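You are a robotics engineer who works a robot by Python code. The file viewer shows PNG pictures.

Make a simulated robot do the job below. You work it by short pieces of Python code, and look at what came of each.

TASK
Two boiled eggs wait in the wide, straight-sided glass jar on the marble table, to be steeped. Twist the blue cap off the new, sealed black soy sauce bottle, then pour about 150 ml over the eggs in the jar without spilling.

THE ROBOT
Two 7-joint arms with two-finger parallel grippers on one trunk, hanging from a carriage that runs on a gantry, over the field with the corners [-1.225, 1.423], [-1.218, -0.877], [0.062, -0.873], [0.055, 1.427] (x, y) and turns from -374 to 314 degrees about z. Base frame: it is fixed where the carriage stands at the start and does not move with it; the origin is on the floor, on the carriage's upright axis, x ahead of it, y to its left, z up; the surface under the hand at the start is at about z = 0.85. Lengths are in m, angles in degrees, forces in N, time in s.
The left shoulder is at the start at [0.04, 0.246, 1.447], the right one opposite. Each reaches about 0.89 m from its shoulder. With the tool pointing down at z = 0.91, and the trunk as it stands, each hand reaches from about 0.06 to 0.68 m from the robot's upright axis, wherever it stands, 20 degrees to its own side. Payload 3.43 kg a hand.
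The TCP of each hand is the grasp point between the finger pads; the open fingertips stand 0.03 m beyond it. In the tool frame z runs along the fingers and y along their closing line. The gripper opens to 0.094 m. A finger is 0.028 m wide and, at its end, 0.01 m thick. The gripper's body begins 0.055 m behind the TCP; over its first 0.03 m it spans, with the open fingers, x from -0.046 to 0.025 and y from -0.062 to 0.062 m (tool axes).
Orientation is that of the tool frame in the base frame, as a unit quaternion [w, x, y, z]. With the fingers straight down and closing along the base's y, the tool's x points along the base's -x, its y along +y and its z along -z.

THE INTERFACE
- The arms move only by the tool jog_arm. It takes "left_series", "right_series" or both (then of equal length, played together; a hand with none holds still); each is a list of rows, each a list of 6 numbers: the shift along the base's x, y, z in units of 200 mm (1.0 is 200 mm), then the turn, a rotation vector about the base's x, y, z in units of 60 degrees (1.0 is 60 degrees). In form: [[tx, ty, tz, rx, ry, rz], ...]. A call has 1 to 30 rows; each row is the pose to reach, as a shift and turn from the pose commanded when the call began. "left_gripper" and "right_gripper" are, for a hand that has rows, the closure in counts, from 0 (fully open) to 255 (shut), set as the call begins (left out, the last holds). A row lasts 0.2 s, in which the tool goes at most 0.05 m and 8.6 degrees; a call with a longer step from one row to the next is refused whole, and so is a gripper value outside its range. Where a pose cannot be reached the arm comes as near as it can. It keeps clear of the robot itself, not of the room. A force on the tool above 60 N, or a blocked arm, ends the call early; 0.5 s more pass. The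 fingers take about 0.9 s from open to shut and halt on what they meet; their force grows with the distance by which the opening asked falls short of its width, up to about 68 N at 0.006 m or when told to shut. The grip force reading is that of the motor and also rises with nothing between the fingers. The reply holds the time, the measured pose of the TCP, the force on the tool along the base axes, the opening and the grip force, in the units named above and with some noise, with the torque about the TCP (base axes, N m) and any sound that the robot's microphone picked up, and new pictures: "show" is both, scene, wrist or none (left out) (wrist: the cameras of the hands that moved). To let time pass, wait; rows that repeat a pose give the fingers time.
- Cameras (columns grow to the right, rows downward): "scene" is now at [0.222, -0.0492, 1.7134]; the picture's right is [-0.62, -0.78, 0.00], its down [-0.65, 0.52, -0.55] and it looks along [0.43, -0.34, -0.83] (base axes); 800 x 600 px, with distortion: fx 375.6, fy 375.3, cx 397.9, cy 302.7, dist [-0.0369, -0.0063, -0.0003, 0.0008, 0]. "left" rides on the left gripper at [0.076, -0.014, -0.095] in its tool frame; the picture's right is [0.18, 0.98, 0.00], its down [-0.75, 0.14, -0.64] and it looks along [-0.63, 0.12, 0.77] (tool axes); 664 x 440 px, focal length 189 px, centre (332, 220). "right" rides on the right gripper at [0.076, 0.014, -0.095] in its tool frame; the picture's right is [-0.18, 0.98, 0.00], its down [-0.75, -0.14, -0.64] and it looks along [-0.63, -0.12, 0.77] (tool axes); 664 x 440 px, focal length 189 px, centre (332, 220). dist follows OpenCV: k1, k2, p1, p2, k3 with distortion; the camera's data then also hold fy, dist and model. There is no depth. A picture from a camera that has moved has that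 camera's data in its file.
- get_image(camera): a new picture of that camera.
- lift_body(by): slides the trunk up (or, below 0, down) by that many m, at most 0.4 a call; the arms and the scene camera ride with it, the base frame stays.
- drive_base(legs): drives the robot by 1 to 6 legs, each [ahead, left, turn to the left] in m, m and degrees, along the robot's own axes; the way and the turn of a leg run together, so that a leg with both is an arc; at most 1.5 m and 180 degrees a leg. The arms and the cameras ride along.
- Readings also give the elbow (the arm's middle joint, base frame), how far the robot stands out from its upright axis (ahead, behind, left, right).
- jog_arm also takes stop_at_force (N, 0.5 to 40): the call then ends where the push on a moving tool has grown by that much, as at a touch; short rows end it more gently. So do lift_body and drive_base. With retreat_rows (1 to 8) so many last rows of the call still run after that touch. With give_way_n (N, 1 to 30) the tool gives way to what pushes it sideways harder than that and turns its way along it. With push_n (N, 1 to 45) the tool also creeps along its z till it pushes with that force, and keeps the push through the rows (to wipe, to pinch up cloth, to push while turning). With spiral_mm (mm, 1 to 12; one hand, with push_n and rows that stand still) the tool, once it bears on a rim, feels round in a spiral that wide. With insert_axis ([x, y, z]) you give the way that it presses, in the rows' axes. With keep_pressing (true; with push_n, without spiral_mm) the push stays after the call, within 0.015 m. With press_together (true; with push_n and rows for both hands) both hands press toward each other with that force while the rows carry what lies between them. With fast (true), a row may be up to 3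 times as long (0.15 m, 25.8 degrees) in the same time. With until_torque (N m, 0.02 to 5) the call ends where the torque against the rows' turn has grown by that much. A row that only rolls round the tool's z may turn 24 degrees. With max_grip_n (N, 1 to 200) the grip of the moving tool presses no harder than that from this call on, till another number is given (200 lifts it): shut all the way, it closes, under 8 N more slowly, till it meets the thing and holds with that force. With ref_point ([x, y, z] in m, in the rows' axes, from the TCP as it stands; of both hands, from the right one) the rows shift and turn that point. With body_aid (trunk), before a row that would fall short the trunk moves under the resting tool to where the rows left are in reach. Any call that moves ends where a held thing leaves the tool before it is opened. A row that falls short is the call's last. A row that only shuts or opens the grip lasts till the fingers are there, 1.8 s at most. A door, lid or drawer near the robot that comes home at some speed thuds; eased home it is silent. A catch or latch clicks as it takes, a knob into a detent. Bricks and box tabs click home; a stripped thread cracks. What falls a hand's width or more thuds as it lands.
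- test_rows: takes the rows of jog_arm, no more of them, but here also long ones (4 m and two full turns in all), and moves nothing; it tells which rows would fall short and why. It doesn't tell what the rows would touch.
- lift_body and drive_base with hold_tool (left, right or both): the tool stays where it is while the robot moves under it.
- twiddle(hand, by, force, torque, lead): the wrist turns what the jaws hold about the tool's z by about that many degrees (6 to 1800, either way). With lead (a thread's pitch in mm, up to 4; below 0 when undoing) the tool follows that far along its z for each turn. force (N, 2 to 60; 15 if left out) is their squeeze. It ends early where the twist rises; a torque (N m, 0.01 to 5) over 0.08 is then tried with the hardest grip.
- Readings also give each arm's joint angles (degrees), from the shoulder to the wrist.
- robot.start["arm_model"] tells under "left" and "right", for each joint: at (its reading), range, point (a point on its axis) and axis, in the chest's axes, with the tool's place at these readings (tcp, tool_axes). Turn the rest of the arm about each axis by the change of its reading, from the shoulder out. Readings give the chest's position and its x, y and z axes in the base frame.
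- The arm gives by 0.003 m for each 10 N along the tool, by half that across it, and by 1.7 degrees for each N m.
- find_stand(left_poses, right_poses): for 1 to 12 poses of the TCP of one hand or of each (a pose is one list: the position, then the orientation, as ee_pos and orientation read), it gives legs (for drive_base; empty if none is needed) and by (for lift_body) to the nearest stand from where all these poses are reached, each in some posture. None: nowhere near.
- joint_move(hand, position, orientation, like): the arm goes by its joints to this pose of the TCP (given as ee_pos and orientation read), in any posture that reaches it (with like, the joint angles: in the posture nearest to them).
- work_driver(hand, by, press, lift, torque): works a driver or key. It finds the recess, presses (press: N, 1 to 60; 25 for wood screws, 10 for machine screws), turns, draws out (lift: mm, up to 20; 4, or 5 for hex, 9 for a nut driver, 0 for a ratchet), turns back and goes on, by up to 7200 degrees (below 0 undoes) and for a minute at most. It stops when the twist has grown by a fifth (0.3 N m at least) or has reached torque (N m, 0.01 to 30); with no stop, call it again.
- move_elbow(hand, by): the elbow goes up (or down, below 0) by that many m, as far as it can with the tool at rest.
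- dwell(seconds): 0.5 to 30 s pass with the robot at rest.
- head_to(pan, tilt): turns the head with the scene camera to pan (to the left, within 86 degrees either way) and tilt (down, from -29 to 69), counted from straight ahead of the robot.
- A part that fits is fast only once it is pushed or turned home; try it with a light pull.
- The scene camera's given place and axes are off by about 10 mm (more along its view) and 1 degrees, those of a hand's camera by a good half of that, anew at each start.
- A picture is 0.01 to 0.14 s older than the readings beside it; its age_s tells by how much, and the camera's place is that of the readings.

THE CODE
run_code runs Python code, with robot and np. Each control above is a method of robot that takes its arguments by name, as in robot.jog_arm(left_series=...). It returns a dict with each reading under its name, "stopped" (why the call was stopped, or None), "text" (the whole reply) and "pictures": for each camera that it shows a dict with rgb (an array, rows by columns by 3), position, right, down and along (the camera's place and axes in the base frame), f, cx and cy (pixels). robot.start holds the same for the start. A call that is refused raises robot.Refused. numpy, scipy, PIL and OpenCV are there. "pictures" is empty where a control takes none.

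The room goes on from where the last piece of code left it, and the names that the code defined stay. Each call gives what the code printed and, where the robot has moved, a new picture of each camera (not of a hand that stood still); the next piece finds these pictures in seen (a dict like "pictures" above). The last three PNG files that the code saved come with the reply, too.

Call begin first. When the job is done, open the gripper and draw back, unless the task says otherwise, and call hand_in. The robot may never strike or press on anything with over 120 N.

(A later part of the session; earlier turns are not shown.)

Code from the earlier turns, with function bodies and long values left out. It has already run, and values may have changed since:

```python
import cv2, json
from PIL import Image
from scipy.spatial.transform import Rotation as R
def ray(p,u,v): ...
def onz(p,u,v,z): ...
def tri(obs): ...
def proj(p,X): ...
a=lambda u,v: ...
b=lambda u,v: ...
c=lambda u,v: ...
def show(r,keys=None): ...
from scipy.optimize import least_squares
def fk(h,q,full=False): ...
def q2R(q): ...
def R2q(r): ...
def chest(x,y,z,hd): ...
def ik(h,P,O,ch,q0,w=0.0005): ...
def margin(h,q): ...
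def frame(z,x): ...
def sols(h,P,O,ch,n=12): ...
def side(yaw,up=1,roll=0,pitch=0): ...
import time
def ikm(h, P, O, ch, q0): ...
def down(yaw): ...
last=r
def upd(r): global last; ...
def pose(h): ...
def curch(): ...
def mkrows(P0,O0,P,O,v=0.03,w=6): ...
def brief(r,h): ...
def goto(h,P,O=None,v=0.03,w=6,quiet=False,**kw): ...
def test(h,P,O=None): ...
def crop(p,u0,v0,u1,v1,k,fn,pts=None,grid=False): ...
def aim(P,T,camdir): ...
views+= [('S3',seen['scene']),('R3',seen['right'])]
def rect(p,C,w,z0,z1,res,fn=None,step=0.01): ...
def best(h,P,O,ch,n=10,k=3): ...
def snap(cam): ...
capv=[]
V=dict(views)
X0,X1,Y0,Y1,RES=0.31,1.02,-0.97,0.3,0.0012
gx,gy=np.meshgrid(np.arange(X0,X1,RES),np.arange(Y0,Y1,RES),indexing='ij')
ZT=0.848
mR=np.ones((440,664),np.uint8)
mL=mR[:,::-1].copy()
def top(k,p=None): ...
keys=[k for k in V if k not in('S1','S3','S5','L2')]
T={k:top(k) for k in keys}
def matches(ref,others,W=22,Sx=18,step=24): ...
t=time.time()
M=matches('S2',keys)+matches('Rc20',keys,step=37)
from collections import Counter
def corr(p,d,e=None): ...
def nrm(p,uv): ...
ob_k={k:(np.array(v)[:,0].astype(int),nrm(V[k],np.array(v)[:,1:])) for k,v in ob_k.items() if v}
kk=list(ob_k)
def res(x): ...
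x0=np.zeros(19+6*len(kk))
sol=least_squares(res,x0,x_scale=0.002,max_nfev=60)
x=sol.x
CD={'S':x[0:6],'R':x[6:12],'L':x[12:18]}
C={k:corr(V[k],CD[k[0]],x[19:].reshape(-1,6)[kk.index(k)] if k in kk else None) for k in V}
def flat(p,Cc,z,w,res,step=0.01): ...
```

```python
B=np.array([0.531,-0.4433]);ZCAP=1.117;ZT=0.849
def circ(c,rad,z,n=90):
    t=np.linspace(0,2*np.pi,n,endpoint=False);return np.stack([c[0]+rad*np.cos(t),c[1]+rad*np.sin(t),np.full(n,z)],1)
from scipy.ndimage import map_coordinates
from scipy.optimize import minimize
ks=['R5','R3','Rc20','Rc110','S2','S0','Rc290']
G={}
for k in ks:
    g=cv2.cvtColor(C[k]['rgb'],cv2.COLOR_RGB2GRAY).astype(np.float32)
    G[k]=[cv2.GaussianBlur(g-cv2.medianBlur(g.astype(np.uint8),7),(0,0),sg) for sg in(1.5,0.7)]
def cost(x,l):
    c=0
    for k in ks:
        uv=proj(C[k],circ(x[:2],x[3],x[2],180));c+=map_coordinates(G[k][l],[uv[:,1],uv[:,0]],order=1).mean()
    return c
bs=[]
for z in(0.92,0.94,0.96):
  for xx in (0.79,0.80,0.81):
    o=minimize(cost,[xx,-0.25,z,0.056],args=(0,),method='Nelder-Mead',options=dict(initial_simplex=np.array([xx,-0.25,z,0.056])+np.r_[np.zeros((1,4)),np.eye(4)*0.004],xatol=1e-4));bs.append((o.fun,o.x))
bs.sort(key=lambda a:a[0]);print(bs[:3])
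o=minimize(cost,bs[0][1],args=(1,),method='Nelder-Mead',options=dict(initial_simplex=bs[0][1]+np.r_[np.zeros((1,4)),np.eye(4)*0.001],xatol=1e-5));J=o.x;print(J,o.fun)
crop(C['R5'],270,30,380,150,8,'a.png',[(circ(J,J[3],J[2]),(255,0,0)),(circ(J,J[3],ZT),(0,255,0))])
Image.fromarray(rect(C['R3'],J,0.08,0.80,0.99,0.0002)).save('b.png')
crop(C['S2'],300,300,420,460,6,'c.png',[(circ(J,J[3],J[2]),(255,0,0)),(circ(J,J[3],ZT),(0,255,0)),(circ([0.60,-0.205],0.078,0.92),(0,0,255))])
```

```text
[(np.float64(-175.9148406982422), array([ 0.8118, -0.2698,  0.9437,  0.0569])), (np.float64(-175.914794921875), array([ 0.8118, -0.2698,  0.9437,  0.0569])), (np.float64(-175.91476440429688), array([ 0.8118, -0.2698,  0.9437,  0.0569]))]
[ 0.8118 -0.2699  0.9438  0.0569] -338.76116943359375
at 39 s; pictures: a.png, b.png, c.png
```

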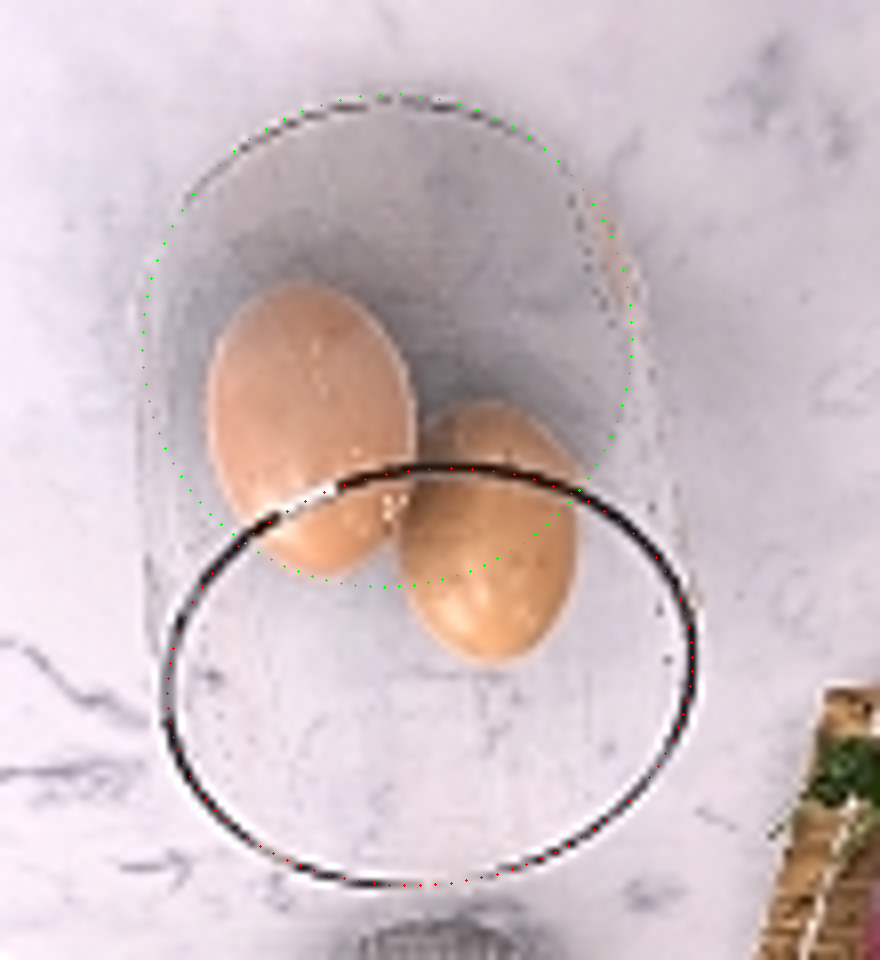

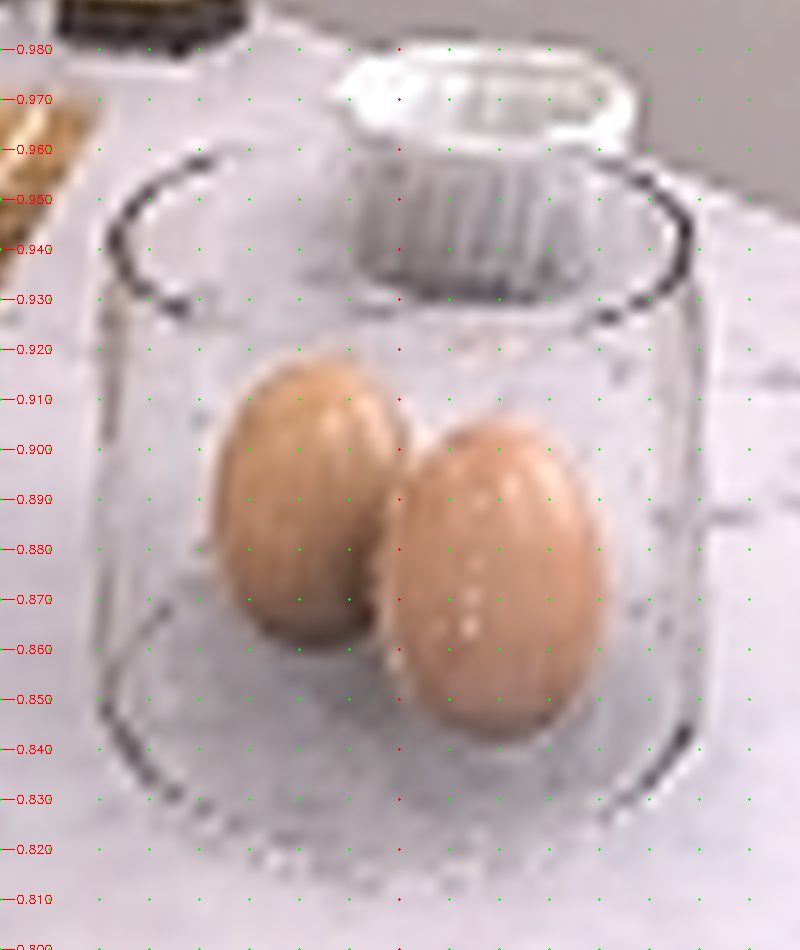

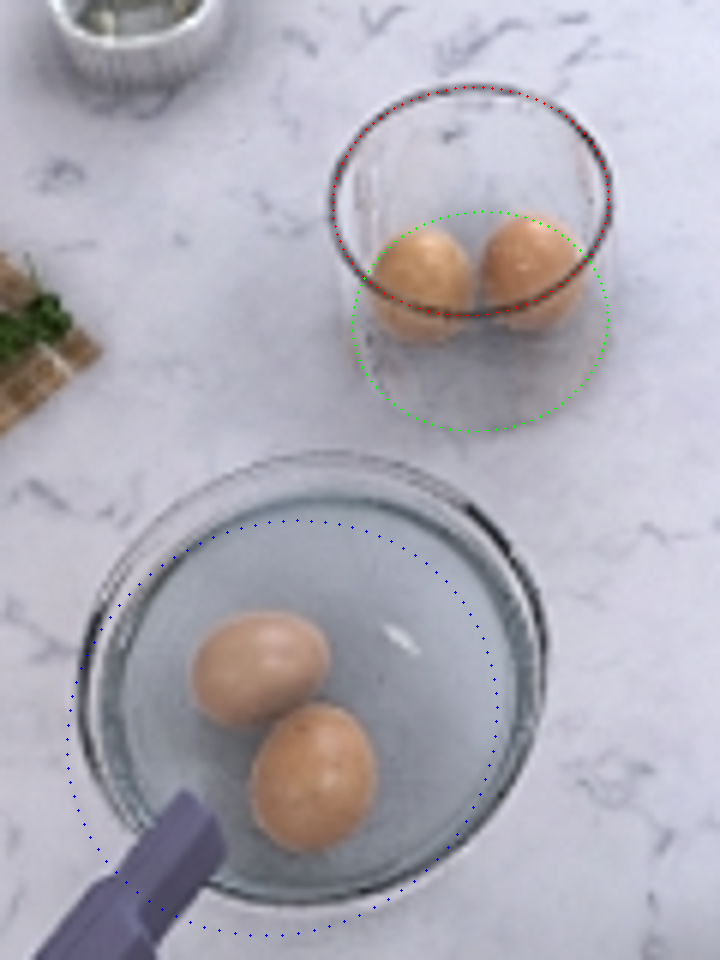

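```python
r=goto('right',[0.542,-0.445,1.20],down(160),w=8)
r=goto('right',[0.53,-0.56,1.20],down(70),w=8)
Pw=np.array([0.56,-0.60,1.13]);Ow=aim(Pw,[0.53,-0.42,0.92],[0,0,-1])
test('right',Pw,Ow)
YAW=-35;dz=np.array([np.cos(np.radians(YAW)),np.sin(np.radians(YAW)),0]);OG=side(YAW,1);PG=np.array([*B,0.985])
test('left',PG-0.11*dz,OG)
```

```text
t 42.5 stopped None right [ 0.5429 -0.4455  1.201 ] [-0.001  0.985 -0.172  0.   ] F [0.4, 0.2, 0.8] M [0.02, -0.01, -0.02] open 0.0941 0.2 q [109.2, 25.8, -114.3, 97.3, -72.1, 15.1, -0.3]
t 45.3 stopped None right [ 0.5303 -0.5589  1.1993] [ 0.001 -0.574  0.819  0.   ] F [-0.4, 0.0, 0.6] M [-0.01, 0.01, 0.02] open 0.0941 0.0 q [112.4, 41.7, -118.9, 103.0, -73.1, 13.1, 78.9]
every row is in reach
every row is in reach
at 45 s; pictures: scene, right
```

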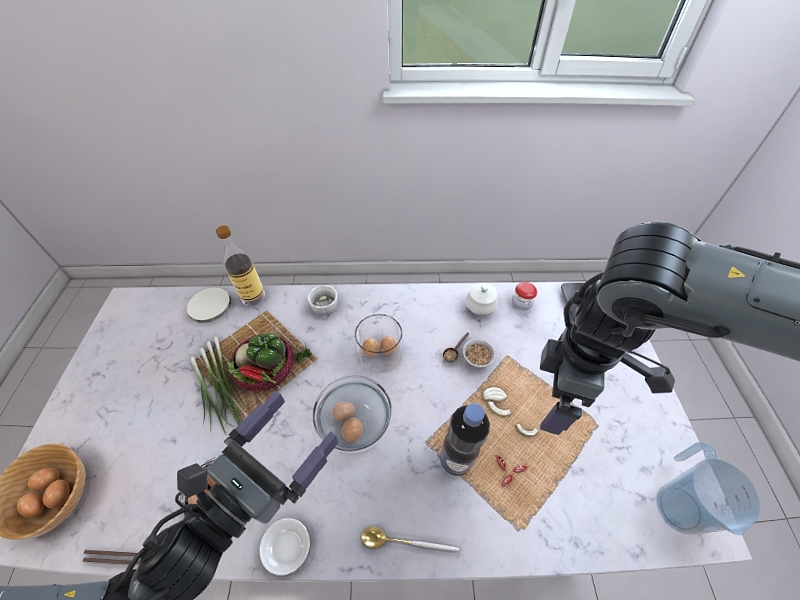

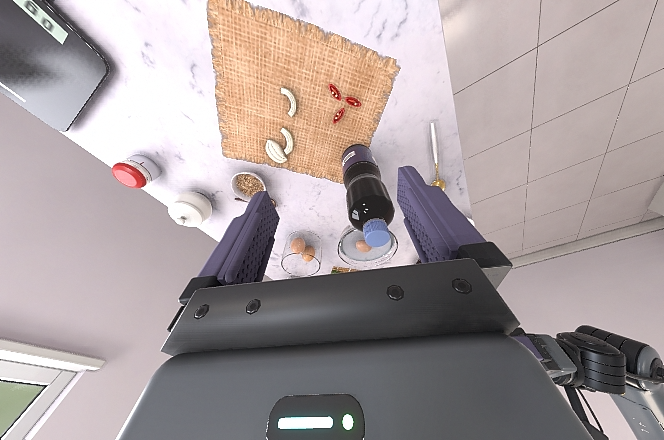

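```python
r=goto('right',Pw,Ow)
r=goto('left',PG-0.11*dz,OG,v=0.025);print(r['left_elbow'])
upd(robot.dwell(seconds=0.5))
def cs(cam): return corr(snap(cam),CD[cam[0].upper()])
pl=cs('left');pr=cs('right');lev0=pr
Image.fromarray(np.hstack([rect(p,B,0.07,0.82,1.14,0.0003) for p in(pl,pr)])).save('a.png')
for i in range(3):
    r=upd(robot.dwell(seconds=10));print(r['left_force'],r['left_moment'],r['right_force'])
print(r['text'])
```

```text
t 47.6 stopped None right [ 0.5614 -0.6011  1.1298] [-0.226  0.715 -0.605 -0.268] F [0.5, 0.4, -0.1] M [0.0, -0.02, 0.0] open 0.0941 0.0 q [96.4, 52.2, -120.1, 79.5, -48.8, 46.5, 26.6]
t 50.6 stopped None left [ 0.442  -0.3807  0.9876] [ 0.211  0.675 -0.214  0.673] F [0.1, 0.0, -0.5] M [0.0, 0.0, -0.03] open 0.0941 0.1 q [31.5, 15.1, -112.8, 79.5, 67.0, -11.8, -138.8]
[0.2456, 0.0034, 1.1541]
[-0.2, -1.0, -0.1] [0.0, 0.02, 0.01] [-0.6, -0.6, -0.9]
[-0.2, 0.1, 0.7] [-0.01, -0.01, 0.01] [0.1, -0.3, -0.6]
[-0.3, -0.4, 0.3] [0.0, 0.01, 0.0] [0.1, -0.1, -0.2]
clock: 81.1
left_ee_pos: [0.4422, -0.3809, 0.9876]
left_orientation: [0.212, 0.676, -0.214, 0.673]
left_force: [-0.3, -0.4, 0.3]
left_mean force: [-0.09, 0.0, 0.04]
left_moment: [0.0, 0.01, 0.0]
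left_opening: 0.0941
left_finger_force: 0.1
left_joint angles: [31.5, 15.2, -112.8, 79.6, 66.9, -11.8, -138.7]
left_elbow: [0.2456, 0.0034, 1.1541]
right_ee_pos: [0.5618, -0.6, 1.1289]
right_orientation: [-0.226, 0.715, -0.605, -0.267]
right_force: [0.1, -0.1, -0.2]
right_mean force: [-0.04, -0.01, 0.0]
right_moment: [-0.03, 0.01, 0.03]
right_opening: 0.0941
right_finger_force: 0.1
right_joint angles: [98.3, 51.8, -123.3, 80.3, -45.9, 47.2, 28.6]
right_elbow: [0.3041, -0.8015, 1.4641]
trunk travel left (down, up): [-0.6, 0.181]
robot x, y, heading: [0.0395, -0.3046, -0.3]
stands out: [0.603, 0.094, 0.387, 0.575]
chest position: [0.0391, -0.303, 1.4464]
chest axes: [[1.0, -0.0056, 0.0], [0.0056, 1.0, 0.0], [0.0, 0.0, 1.0]]
head pan, tilt: [-0.1, 52.0]
at 81 s; pictures: scene, right, left, a.png
```

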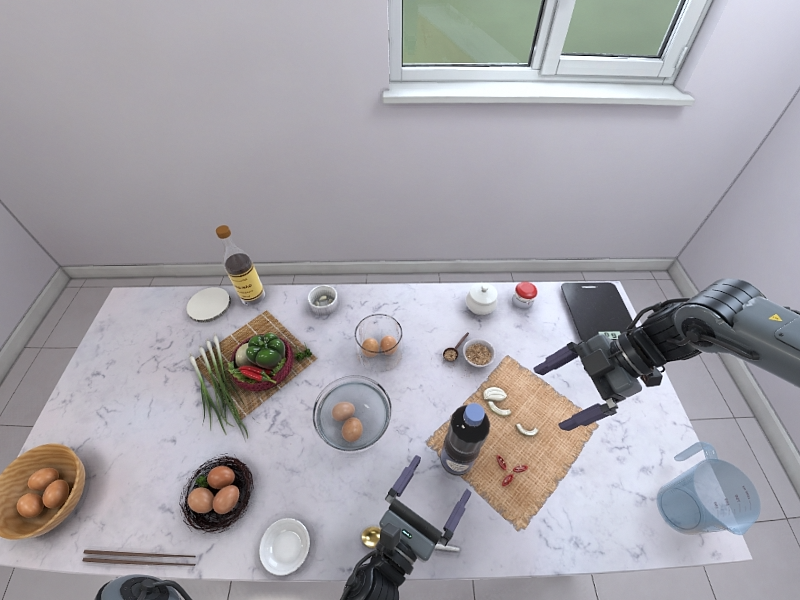

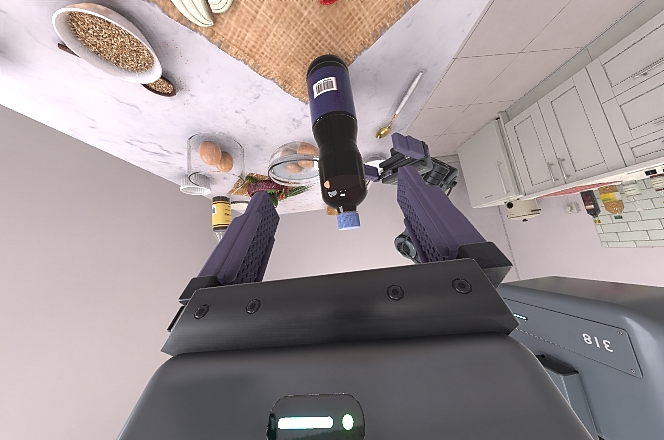

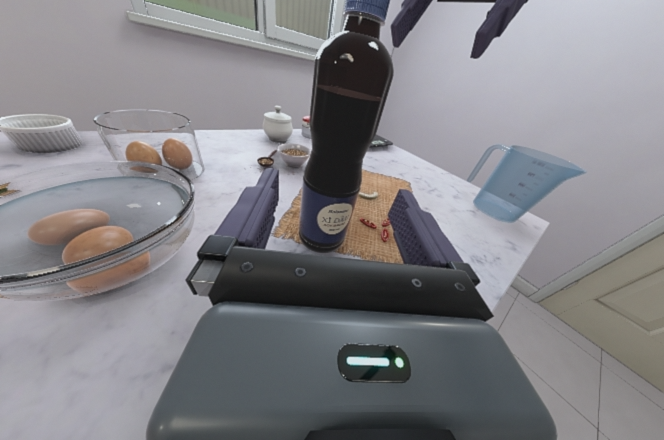

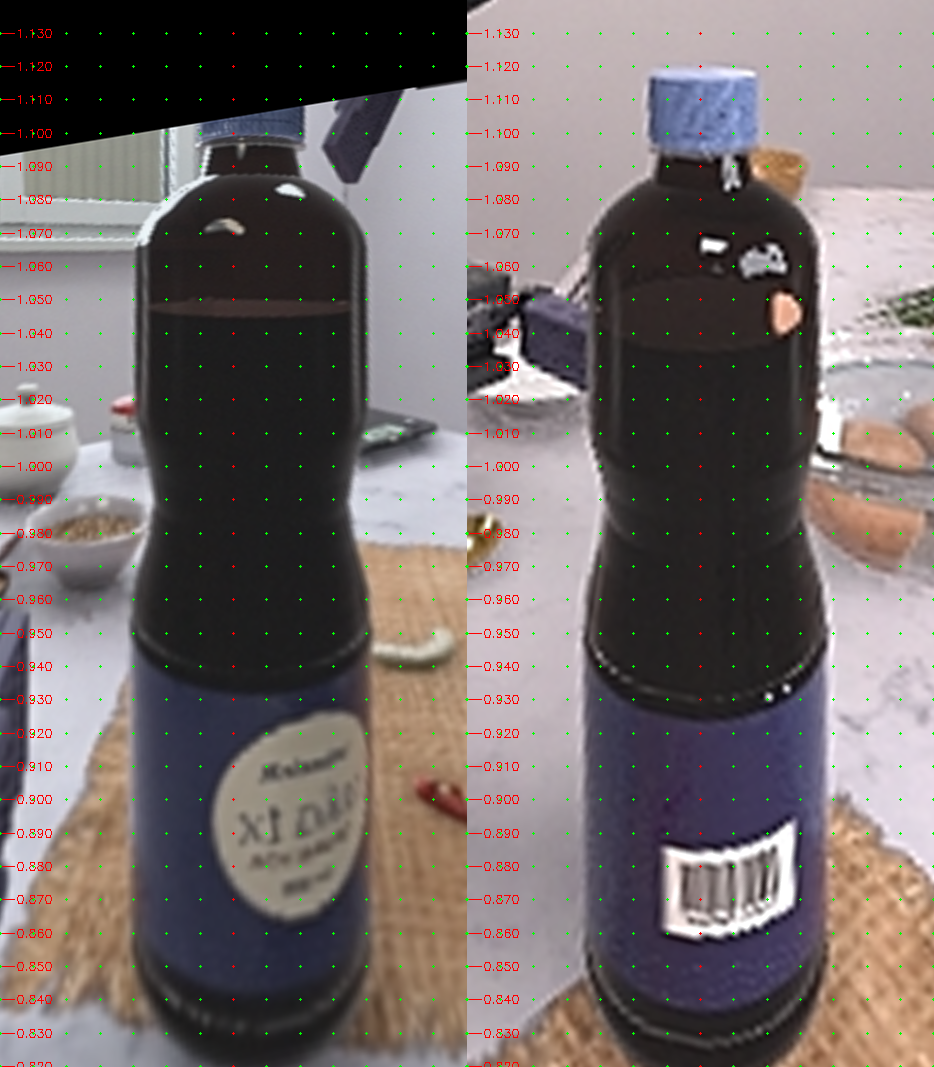

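```python
lev0L=pl
r=goto('left',PG-0.05*dz,OG,v=0.015,stop_at_force=5,show='wrist')
pl=corr(r['pictures']['left'],CD['L']);crop(pl,200,0,480,280,4,'a.png')
```

```text
t 83.9 stopped None left [ 0.4882 -0.4124  0.9822] [ 0.215  0.675 -0.211  0.674] F [0.1, 0.2, -0.7] M [0.0, 0.0, -0.01] open 0.0941 0.0 q [32.8, 9.3, -108.6, 69.5, 60.9, -11.2, -132.9]
at 84 s; pictures: scene, left, a.png
```

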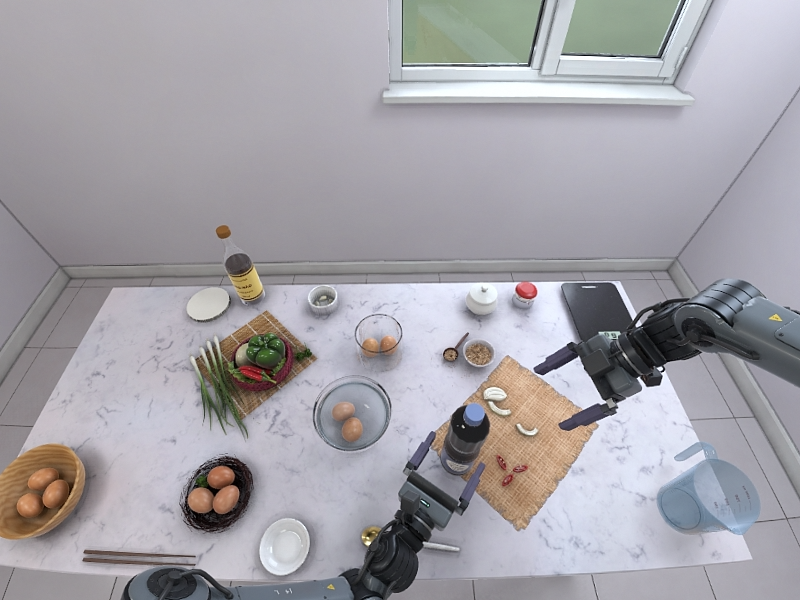

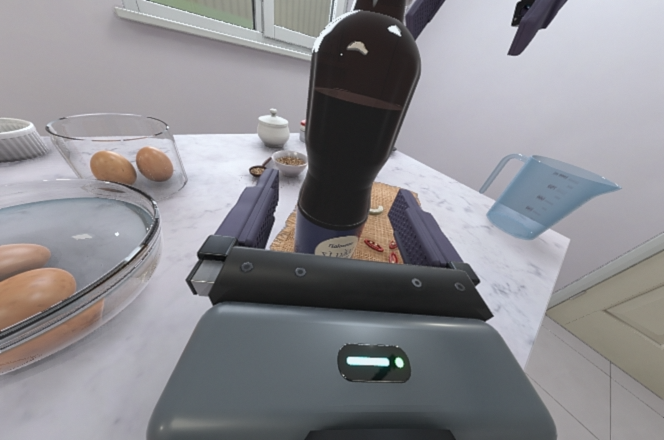

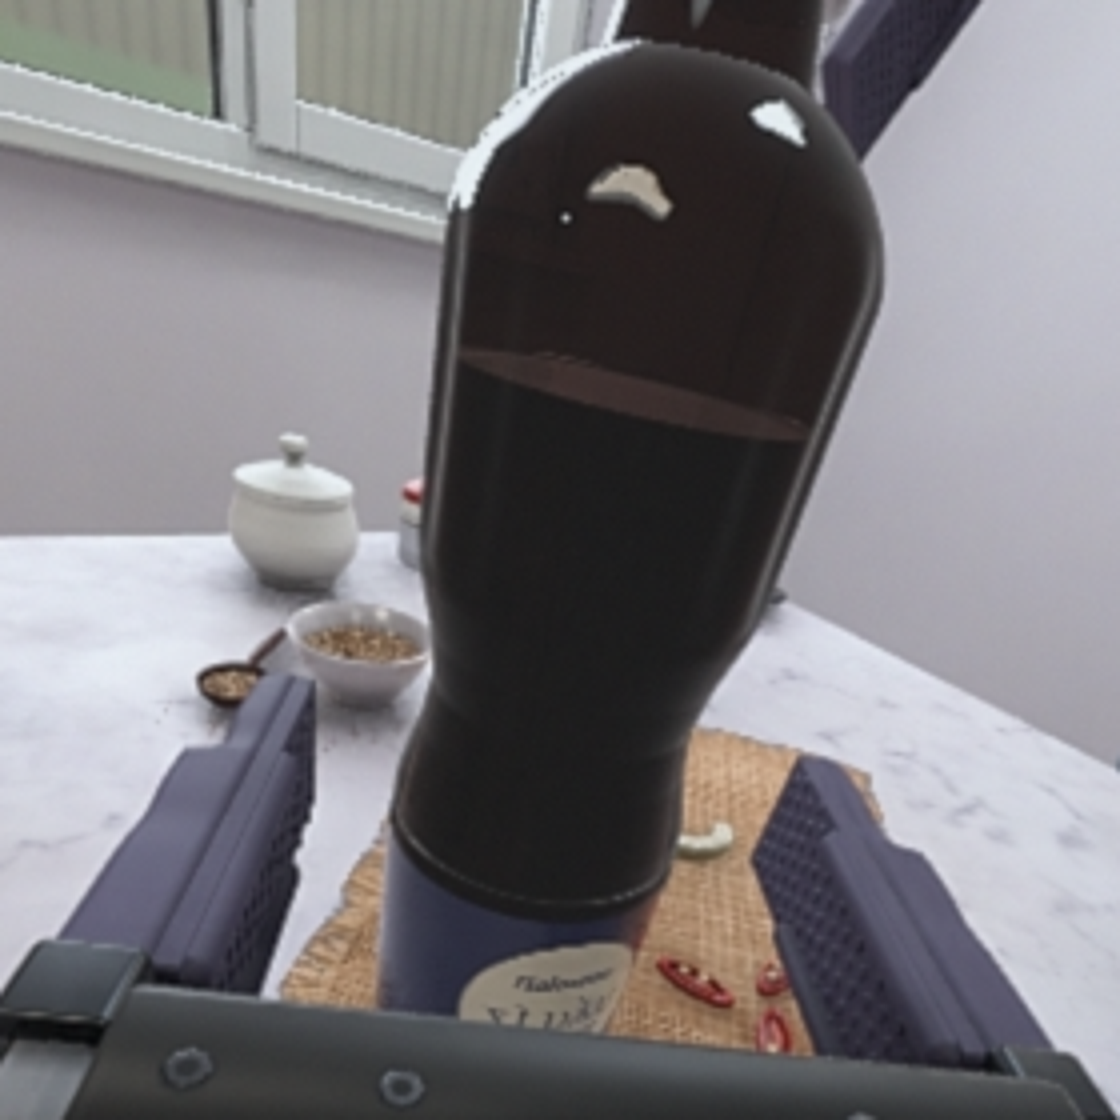

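```python
def settle(h,P,O,n=3,tol=0.0008,**kw):
    for i in range(n):
        upd(robot.dwell(seconds=0.5))
        P0,O0=pose(h)
        if np.linalg.norm(P0-P)<tol and np.degrees(R.from_matrix(O@O0.T).magnitude())<0.35:break
        goto(h,P,O,quiet=True,**kw)
    brief(last,h)
def grip(h,c,n=6,**kw):
    r=upd(robot.jog_arm(**{h+'_series':[[0]*6]*n,h+'_gripper':c},**kw));brief(r,h);print(r.get(h+'_mean force'));return r
r=goto('left',PG,OG,v=0.01,stop_at_force=4)
settle('left',PG,OG)
pl=cs('left');crop(pl,200,0,480,280,4,'a.png')
```

```text
t 86.7 stopped None left [ 0.5312 -0.4443  0.9845] [ 0.211  0.676 -0.214  0.673] F [-0.5, -0.3, 0.3] M [-0.01, 0.03, 0.0] open 0.0941 0.3 q [34.4, 3.0, -105.0, 59.5, 55.0, -10.1, -128.7]
t 89.9 stopped None left [ 0.5304 -0.4429  0.9848] [ 0.212  0.674 -0.214  0.674] F [-0.2, 0.1, 0.1] M [0.01, -0.01, 0.0] open 0.0941 0.1 q [34.2, 3.0, -105.0, 59.1, 55.1, -9.6, -128.5]
at 90 s; pictures: scene, left, a.png
```

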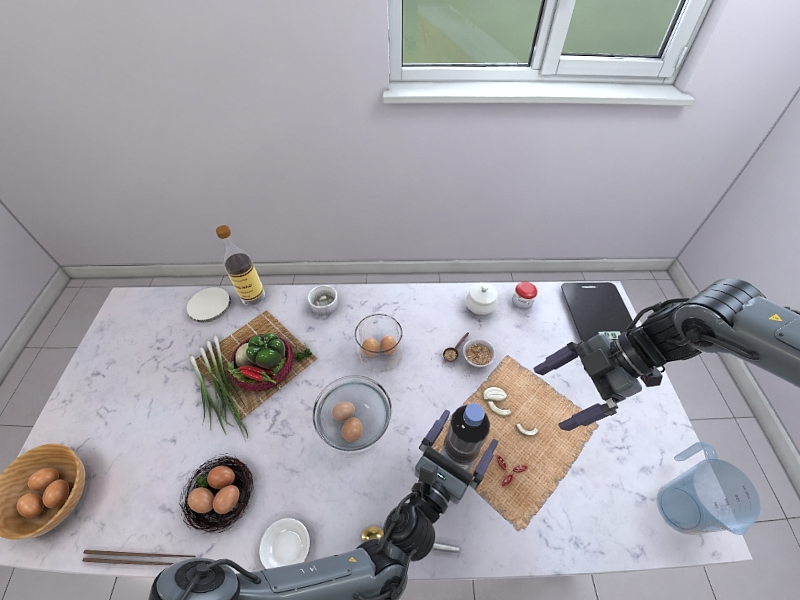

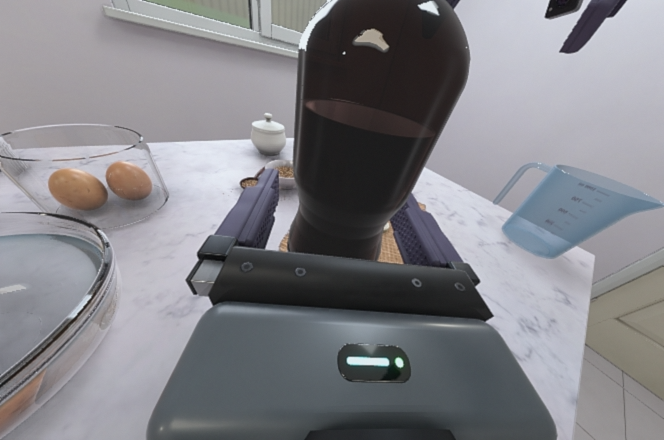

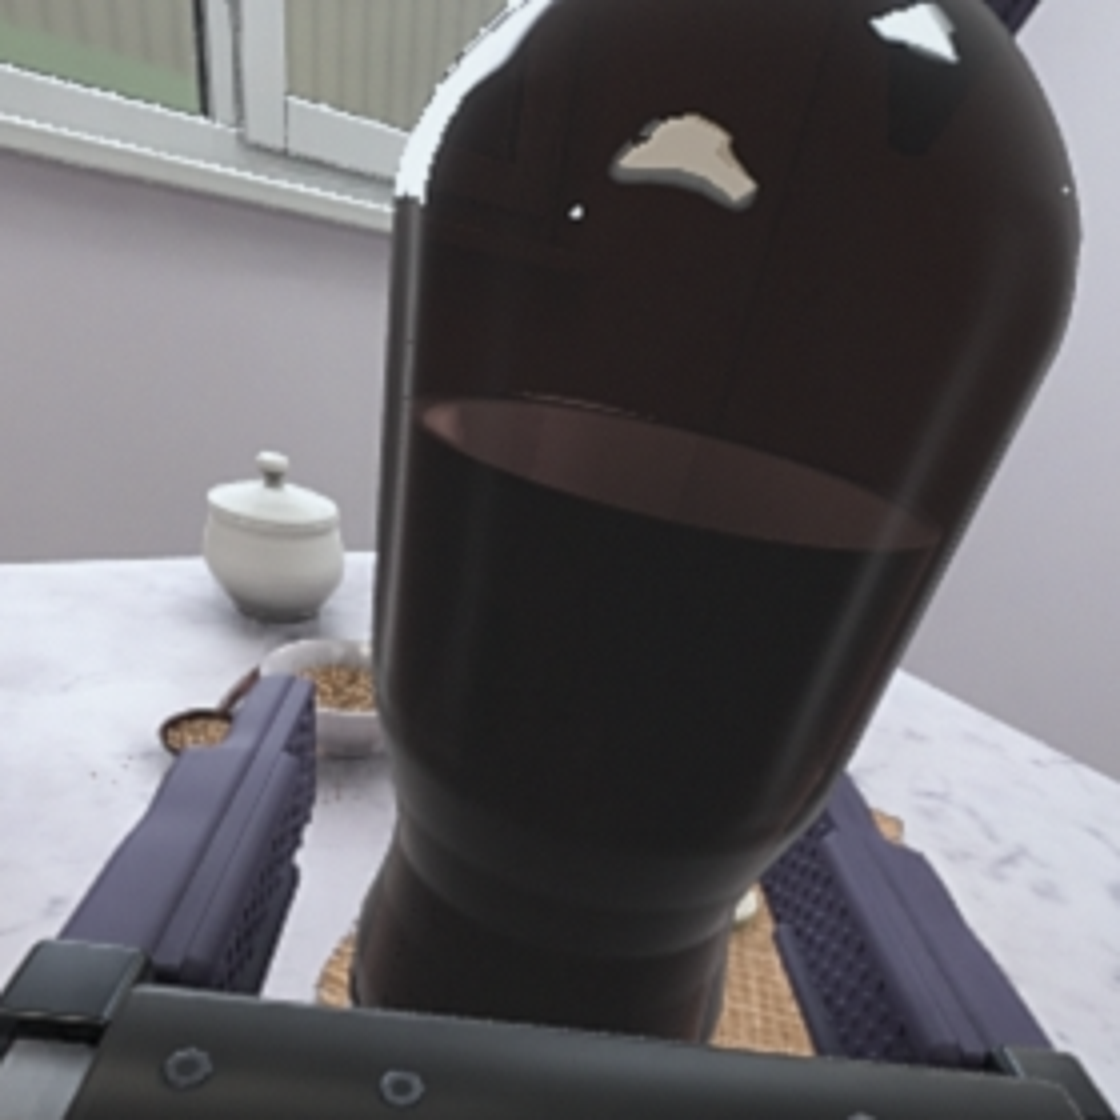

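```python
lev0G=pl
r=grip('left',255,n=10,max_grip_n=15);print(r['text'])
r=grip('left',255,n=6,max_grip_n=45)
pr=cs('right');Image.fromarray(rect(pr,B,0.07,0.82,1.14,0.0003)).save('a.png')
```

```text
t 94.5 stopped None left [ 0.53   -0.4427  0.985 ] [ 0.215  0.674 -0.212  0.674] F [-0.5, -3.2, 0.7] M [-0.09, 0.04, 0.03] open 0.07 13.7 q [34.2, 3.1, -105.0, 59.3, 55.2, -9.6, -128.4]
[-0.15, -1.11, -0.02]
clock: 94.5
left_ee_pos: [0.53, -0.4427, 0.985]
left_orientation: [0.215, 0.674, -0.212, 0.674]
left_force: [-0.5, -3.2, 0.7]
left_mean force: [-0.15, -1.11, -0.02]
left_moment: [-0.09, 0.04, 0.03]
left_opening: 0.07
left_finger_force: 13.7
left_joint angles: [34.2, 3.1, -105.0, 59.3, 55.2, -9.6, -128.4]
left_elbow: [0.2632, -0.0723, 1.1626]
right_ee_pos: [0.5617, -0.6003, 1.1289]
right_orientation: [-0.226, 0.715, -0.605, -0.267]
right_force: [0.1, 0.4, 0.3]
right_mean force: [-0.15, -0.07, 0.08]
right_moment: [0.02, 0.02, 0.01]
right_opening: 0.0941
right_finger_force: 0.0
right_joint angles: [98.3, 51.8, -123.3, 80.3, -45.9, 47.2, 28.6]
right_elbow: [0.3041, -0.8015, 1.4641]
left joints allow a turn about the tool's z of: [70.0, -250.0]
trunk travel left (down, up): [-0.6, 0.181]
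robot x, y, heading: [0.0395, -0.3046, -0.3]
stands out: [0.603, 0.094, 0.313, 0.575]
chest position: [0.0391, -0.3032, 1.4464]
chest axes: [[1.0, -0.0056, 0.0], [0.0056, 1.0, -0.0003], [0.0, 0.0003, 1.0]]
head pan, tilt: [-0.1, 52.0]
t 95.8 stopped None left [ 0.5308 -0.4435  0.9845] [ 0.215  0.674 -0.211  0.674] F [0.0, -0.9, -0.5] M [-0.02, 0.03, 0.03] open 0.0682 38.2 q [34.1, 3.1, -104.9, 59.2, 55.3, -9.5, -128.3]
[-0.26, -1.66, 0.07]
at 96 s; pictures: scene, left, a.png
```

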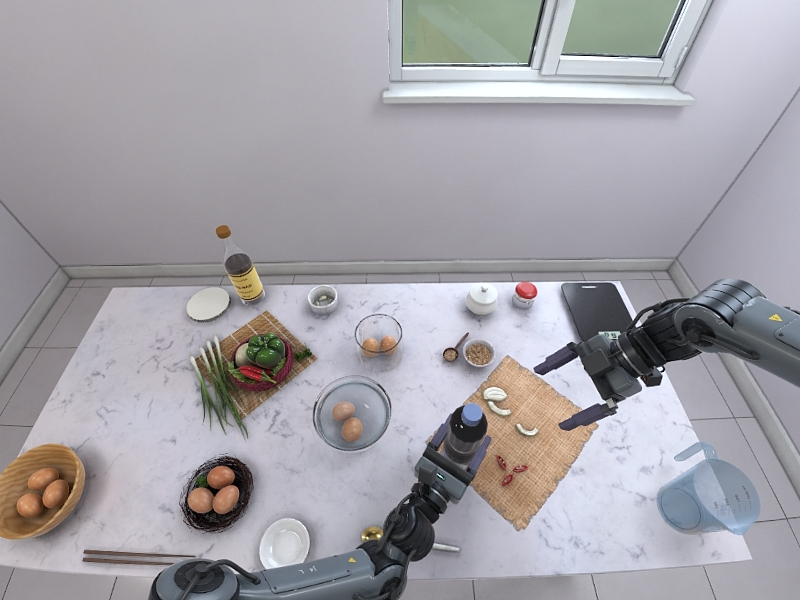

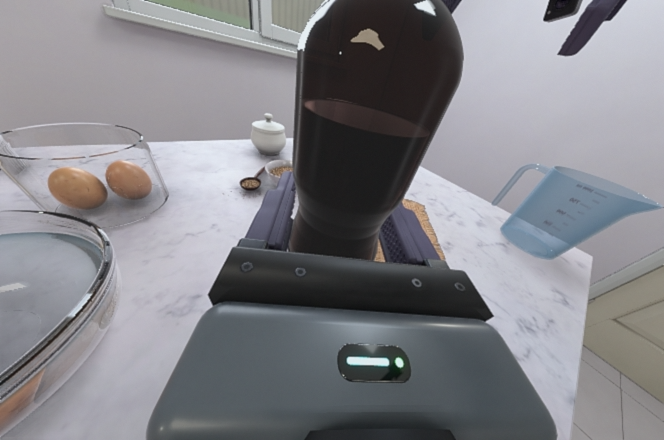

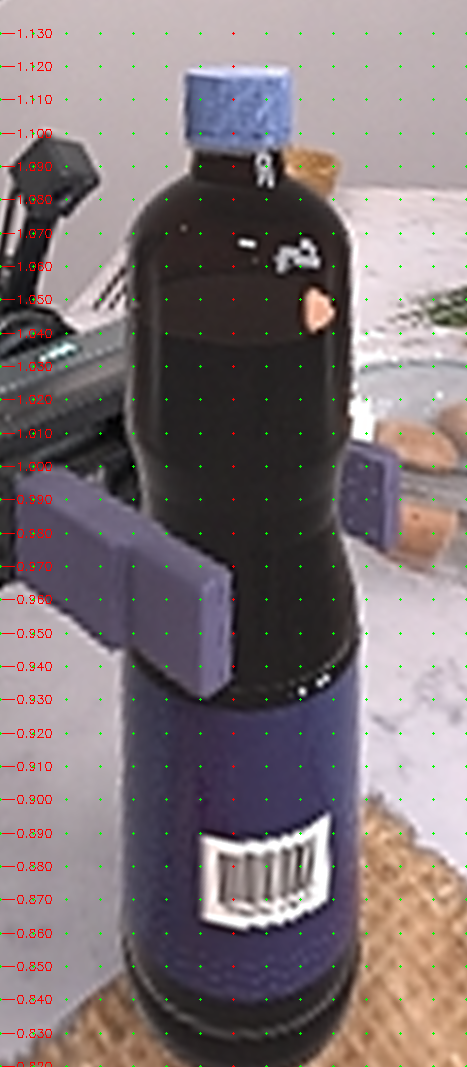

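```python
r=goto('right',[0.545,-0.55,1.19],down(110),w=8)
ims=[]
for yw in (200,20):
    if yw==20: goto('right',[0.532,-0.442,1.175],down(110),w=8,quiet=True)
    r=goto('right',[0.532,-0.442,1.175],down(yw),w=8)
    r=upd(robot.dwell(seconds=0.5));brief(r,'right')
    p=cs('right');ims.append(flat(p,[0.532,-0.442],1.1175,0.03,0.0001))
Image.fromarray(np.hstack(ims)).save('a.png')
```

```text
t 97.5 stopped None right [ 0.5424 -0.5517  1.1921] [ 0.001  0.818 -0.576  0.   ] F [0.5, 0.5, -0.1] M [-0.02, 0.01, -0.01] open 0.0941 0.1 q [115.3, 37.2, -125.1, 100.8, -67.7, 15.9, 40.6]
t 100.4 stopped None right [ 0.5313 -0.4432  1.1745] [-0.001  0.984  0.177  0.003] F [-0.2, -0.4, -0.1] M [-0.01, 0.02, -0.04] open 0.0941 0.0 q [115.6, 21.8, -127.5, 101.5, -58.5, 17.7, -33.9]
t 100.9 stopped None right [ 0.5313 -0.4431  1.1745] [-0.001  0.984  0.176  0.003] F [-0.5, 0.4, -0.4] M [0.0, 0.03, 0.0] open 0.0941 0.1 q [115.6, 21.9, -127.5, 101.5, -58.5, 17.7, -33.8]
t 106.4 stopped None right [ 0.5329 -0.4428  1.1759] [ 0.001 -0.172  0.985  0.001] F [0.4, -0.1, 0.6] M [-0.01, 0.01, -0.02] open 0.0941 0.1 q [107.3, 25.8, -115.2, 99.2, -70.3, 12.5, 142.0]
t 106.9 stopped None right [ 0.5329 -0.4427  1.176 ] [ 0.001 -0.174  0.985  0.   ] F [-0.4, -0.1, -0.3] M [-0.02, -0.01, 0.02] open 0.0941 0.0 q [107.3, 25.8, -115.2, 99.2, -70.3, 12.5, 141.8]
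at 107 s; pictures: scene, right, left, a.png
```

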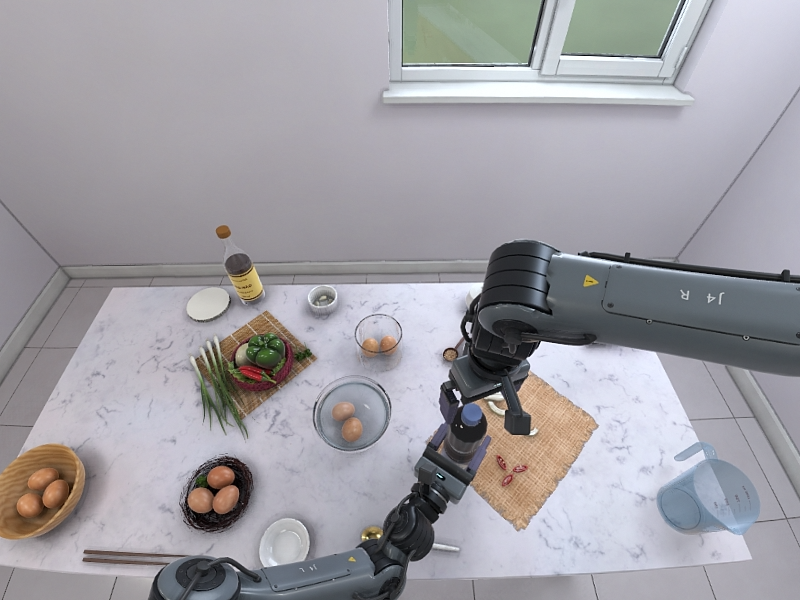

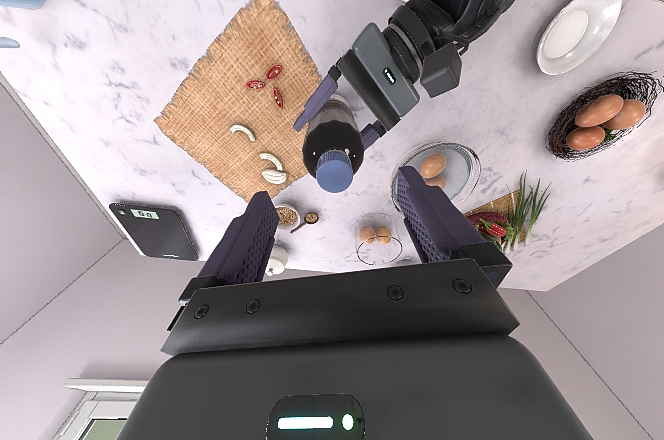

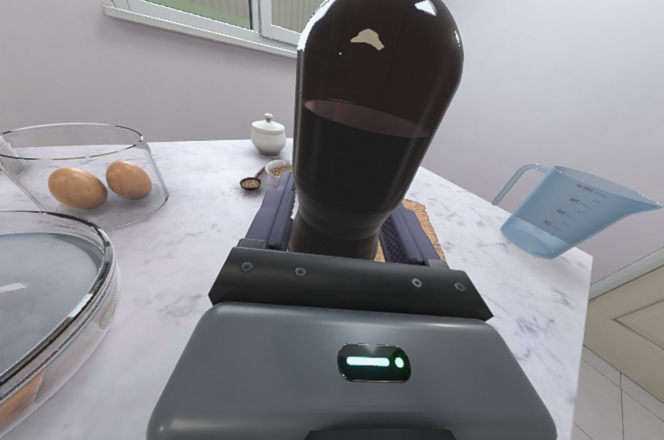

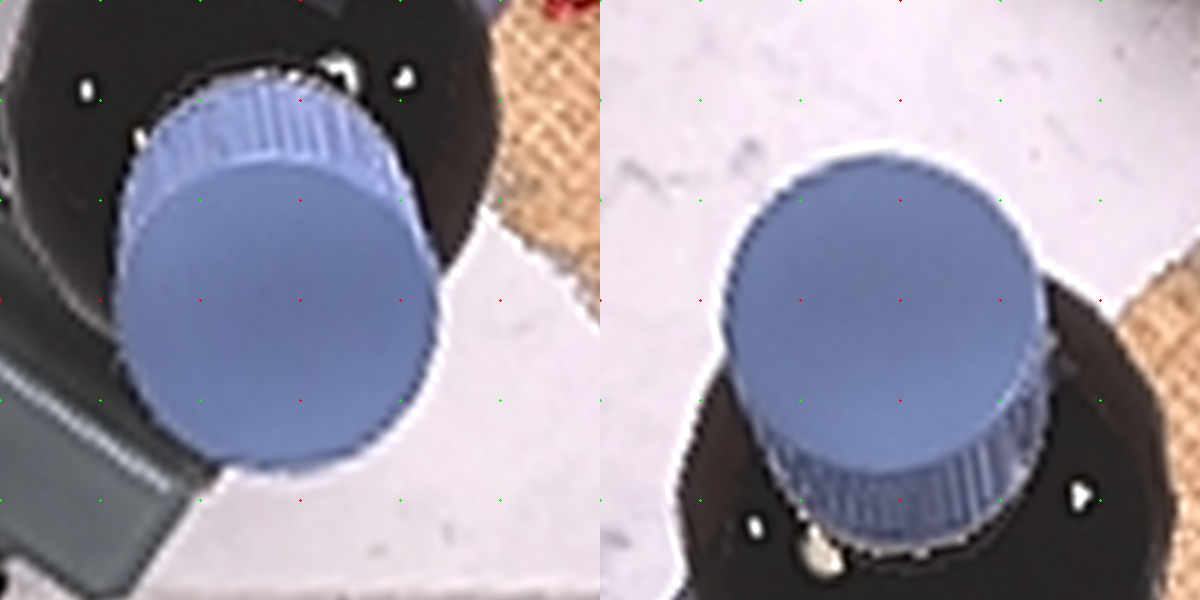

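```python
CP=np.array([0.5307,-0.4400])
r=grip('right',110,n=4)
settle('right',np.array([*CP,1.160]),down(20))
r=goto('right',[*CP,1.1275],down(20),v=0.008,stop_at_force=4)
settle('right',np.array([*CP,1.1275]),down(20))
p=cs('right');crop(p,250,120,420,280,6,'a.png')
```

```text
t 108.5 stopped None right [ 0.5329 -0.4429  1.176 ] [ 0.001 -0.174  0.985  0.   ] F [-0.5, -0.4, 0.0] M [-0.01, -0.01, 0.01] open 0.0538 0.2 q [107.3, 25.9, -115.2, 99.2, -70.3, 12.5, 141.8]
[0.24, 0.1, -0.09]
t 111.6 stopped None right [ 0.531  -0.4407  1.1602] [ 0.    -0.173  0.985  0.001] F [0.0, -0.1, 0.4] M [0.01, -0.05, 0.0] open 0.0538 0.0 q [105.5, 25.5, -115.5, 98.8, -69.4, 10.9, 141.9]
t 113.3 stopped None right [ 0.5301 -0.4397  1.1282] [ 0.    -0.173  0.985  0.001] F [0.4, 0.1, -0.5] M [0.0, 0.0, 0.03] open 0.0538 0.1 q [102.6, 24.3, -118.0, 97.3, -66.1, 8.5, 141.7]
t 116.4 stopped None right [ 0.5305 -0.4387  1.1278] [ 0.001 -0.173  0.985  0.   ] F [0.1, -0.5, -0.4] M [0.02, -0.01, 0.01] open 0.0538 0.0 q [102.6, 24.3, -117.8, 97.4, -66.2, 8.5, 141.7]
at 116 s; pictures: scene, right, a.png
```

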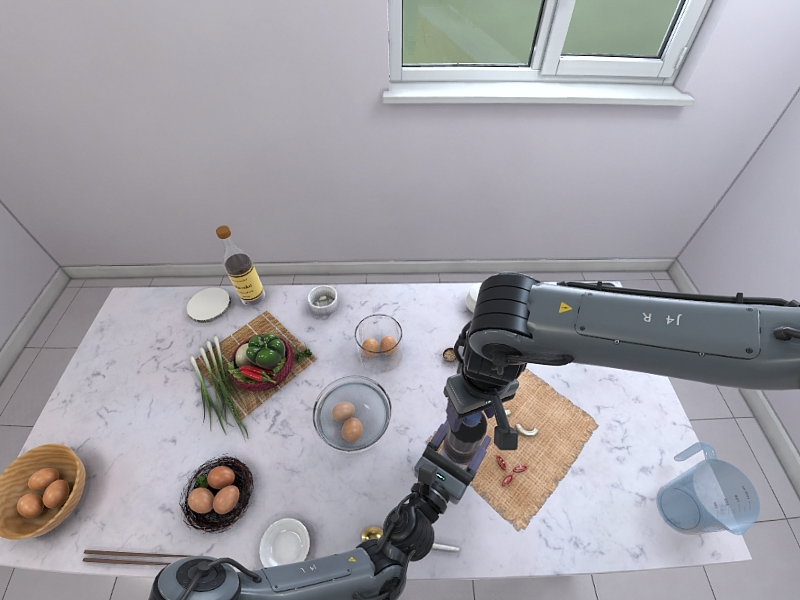

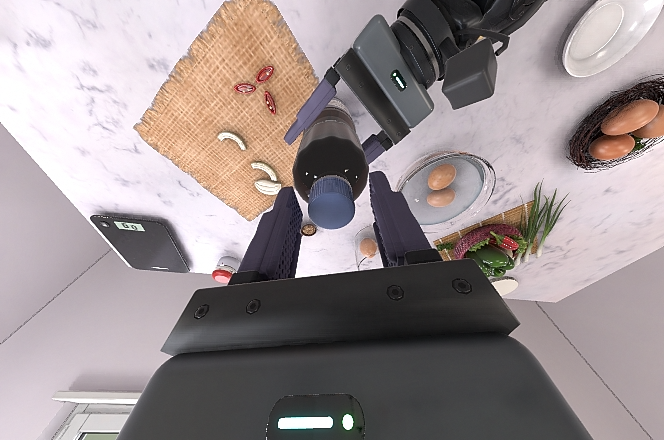

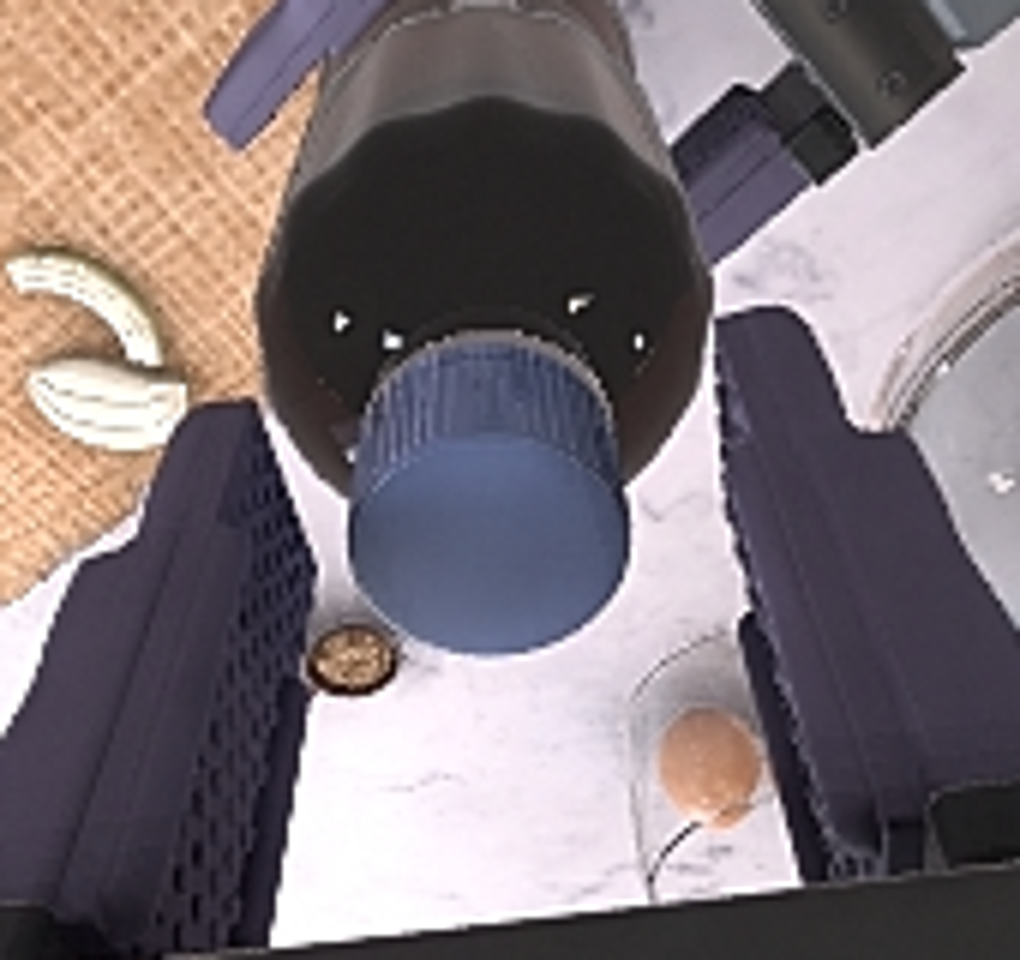

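```python
r=upd(robot.jog_arm(right_series=[[0,-0.0012/0.2,0,0,0,0]]*2));brief(r,'right')
r=grip('right',255,n=7,max_grip_n=20)
r=grip('right',255,n=5,max_grip_n=200)
brief(r,'left')
def twist(deg,step=3,lead=0.003,**kw):
    n=int(np.ceil(abs(deg)/step))
    r=upd(robot.jog_arm(right_series=[[0,0,lead*deg*i/n/360/0.2,0,0,deg*i/n/60] for i in range(1,n+1)],**kw))
    print([l for l in r['text'].split('\n') if 'sound' in l or 'stop' in l or 'hear' in l])
    brief(r,'right');brief(r,'left');return r
r=twist(10,2)
```

```text
t 117.2 stopped None right [ 0.5294 -0.4402  1.1272] [ 0.001 -0.173  0.985  0.   ] F [-0.3, 0.1, -0.4] M [0.02, -0.01, 0.01] open 0.0538 0.0 q [102.6, 24.6, -117.9, 97.5, -66.2, 8.4, 141.6]
t 120.6 stopped None right [ 0.5294 -0.4405  1.1272] [ 0.001 -0.174  0.985 -0.001] F [0.1, 0.2, -0.2] M [-0.05, -0.07, -0.01] open 0.0308 17.4 q [102.6, 24.5, -117.9, 97.5, -66.3, 8.3, 141.6]
[-0.01, 0.14, 0.04]
t 121.7 stopped None right [ 0.5294 -0.4403  1.1272] [ 0.001 -0.175  0.985 -0.002] F [-0.7, -0.3, 0.0] M [-0.03, 0.0, 0.06] open 0.0304 64.3 q [102.6, 24.4, -117.9, 97.5, -66.3, 8.3, 141.5]
[-0.03, -0.28, 0.33]
t 121.7 stopped None left [ 0.531  -0.4433  0.9845] [ 0.215  0.674 -0.213  0.674] F [-0.1, -0.2, -0.2] M [0.01, -0.04, -0.03] open 0.0682 38.2 q [34.9, 2.9, -106.5, 58.7, 55.9, -10.3, -127.1]
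[]
t 123.0 stopped None right [ 0.5295 -0.4404  1.1273] [ 0.001 -0.247  0.969  0.001] F [0.0, 0.4, 0.0] M [-0.01, 0.02, -0.82] open 0.0305 64.6 q [103.0, 24.4, -118.6, 97.5, -65.5, 8.8, 133.0]
t 123.0 stopped None left [ 0.531  -0.4428  0.9841] [ 0.204  0.677 -0.204  0.677] F [-0.9, -1.6, 1.0] M [0.08, -0.05, 0.78] open 0.0681 37.6 q [34.3, 2.2, -106.1, 58.2, 56.8, -11.3, -127.9]
at 123 s; pictures: scene, right, left
```

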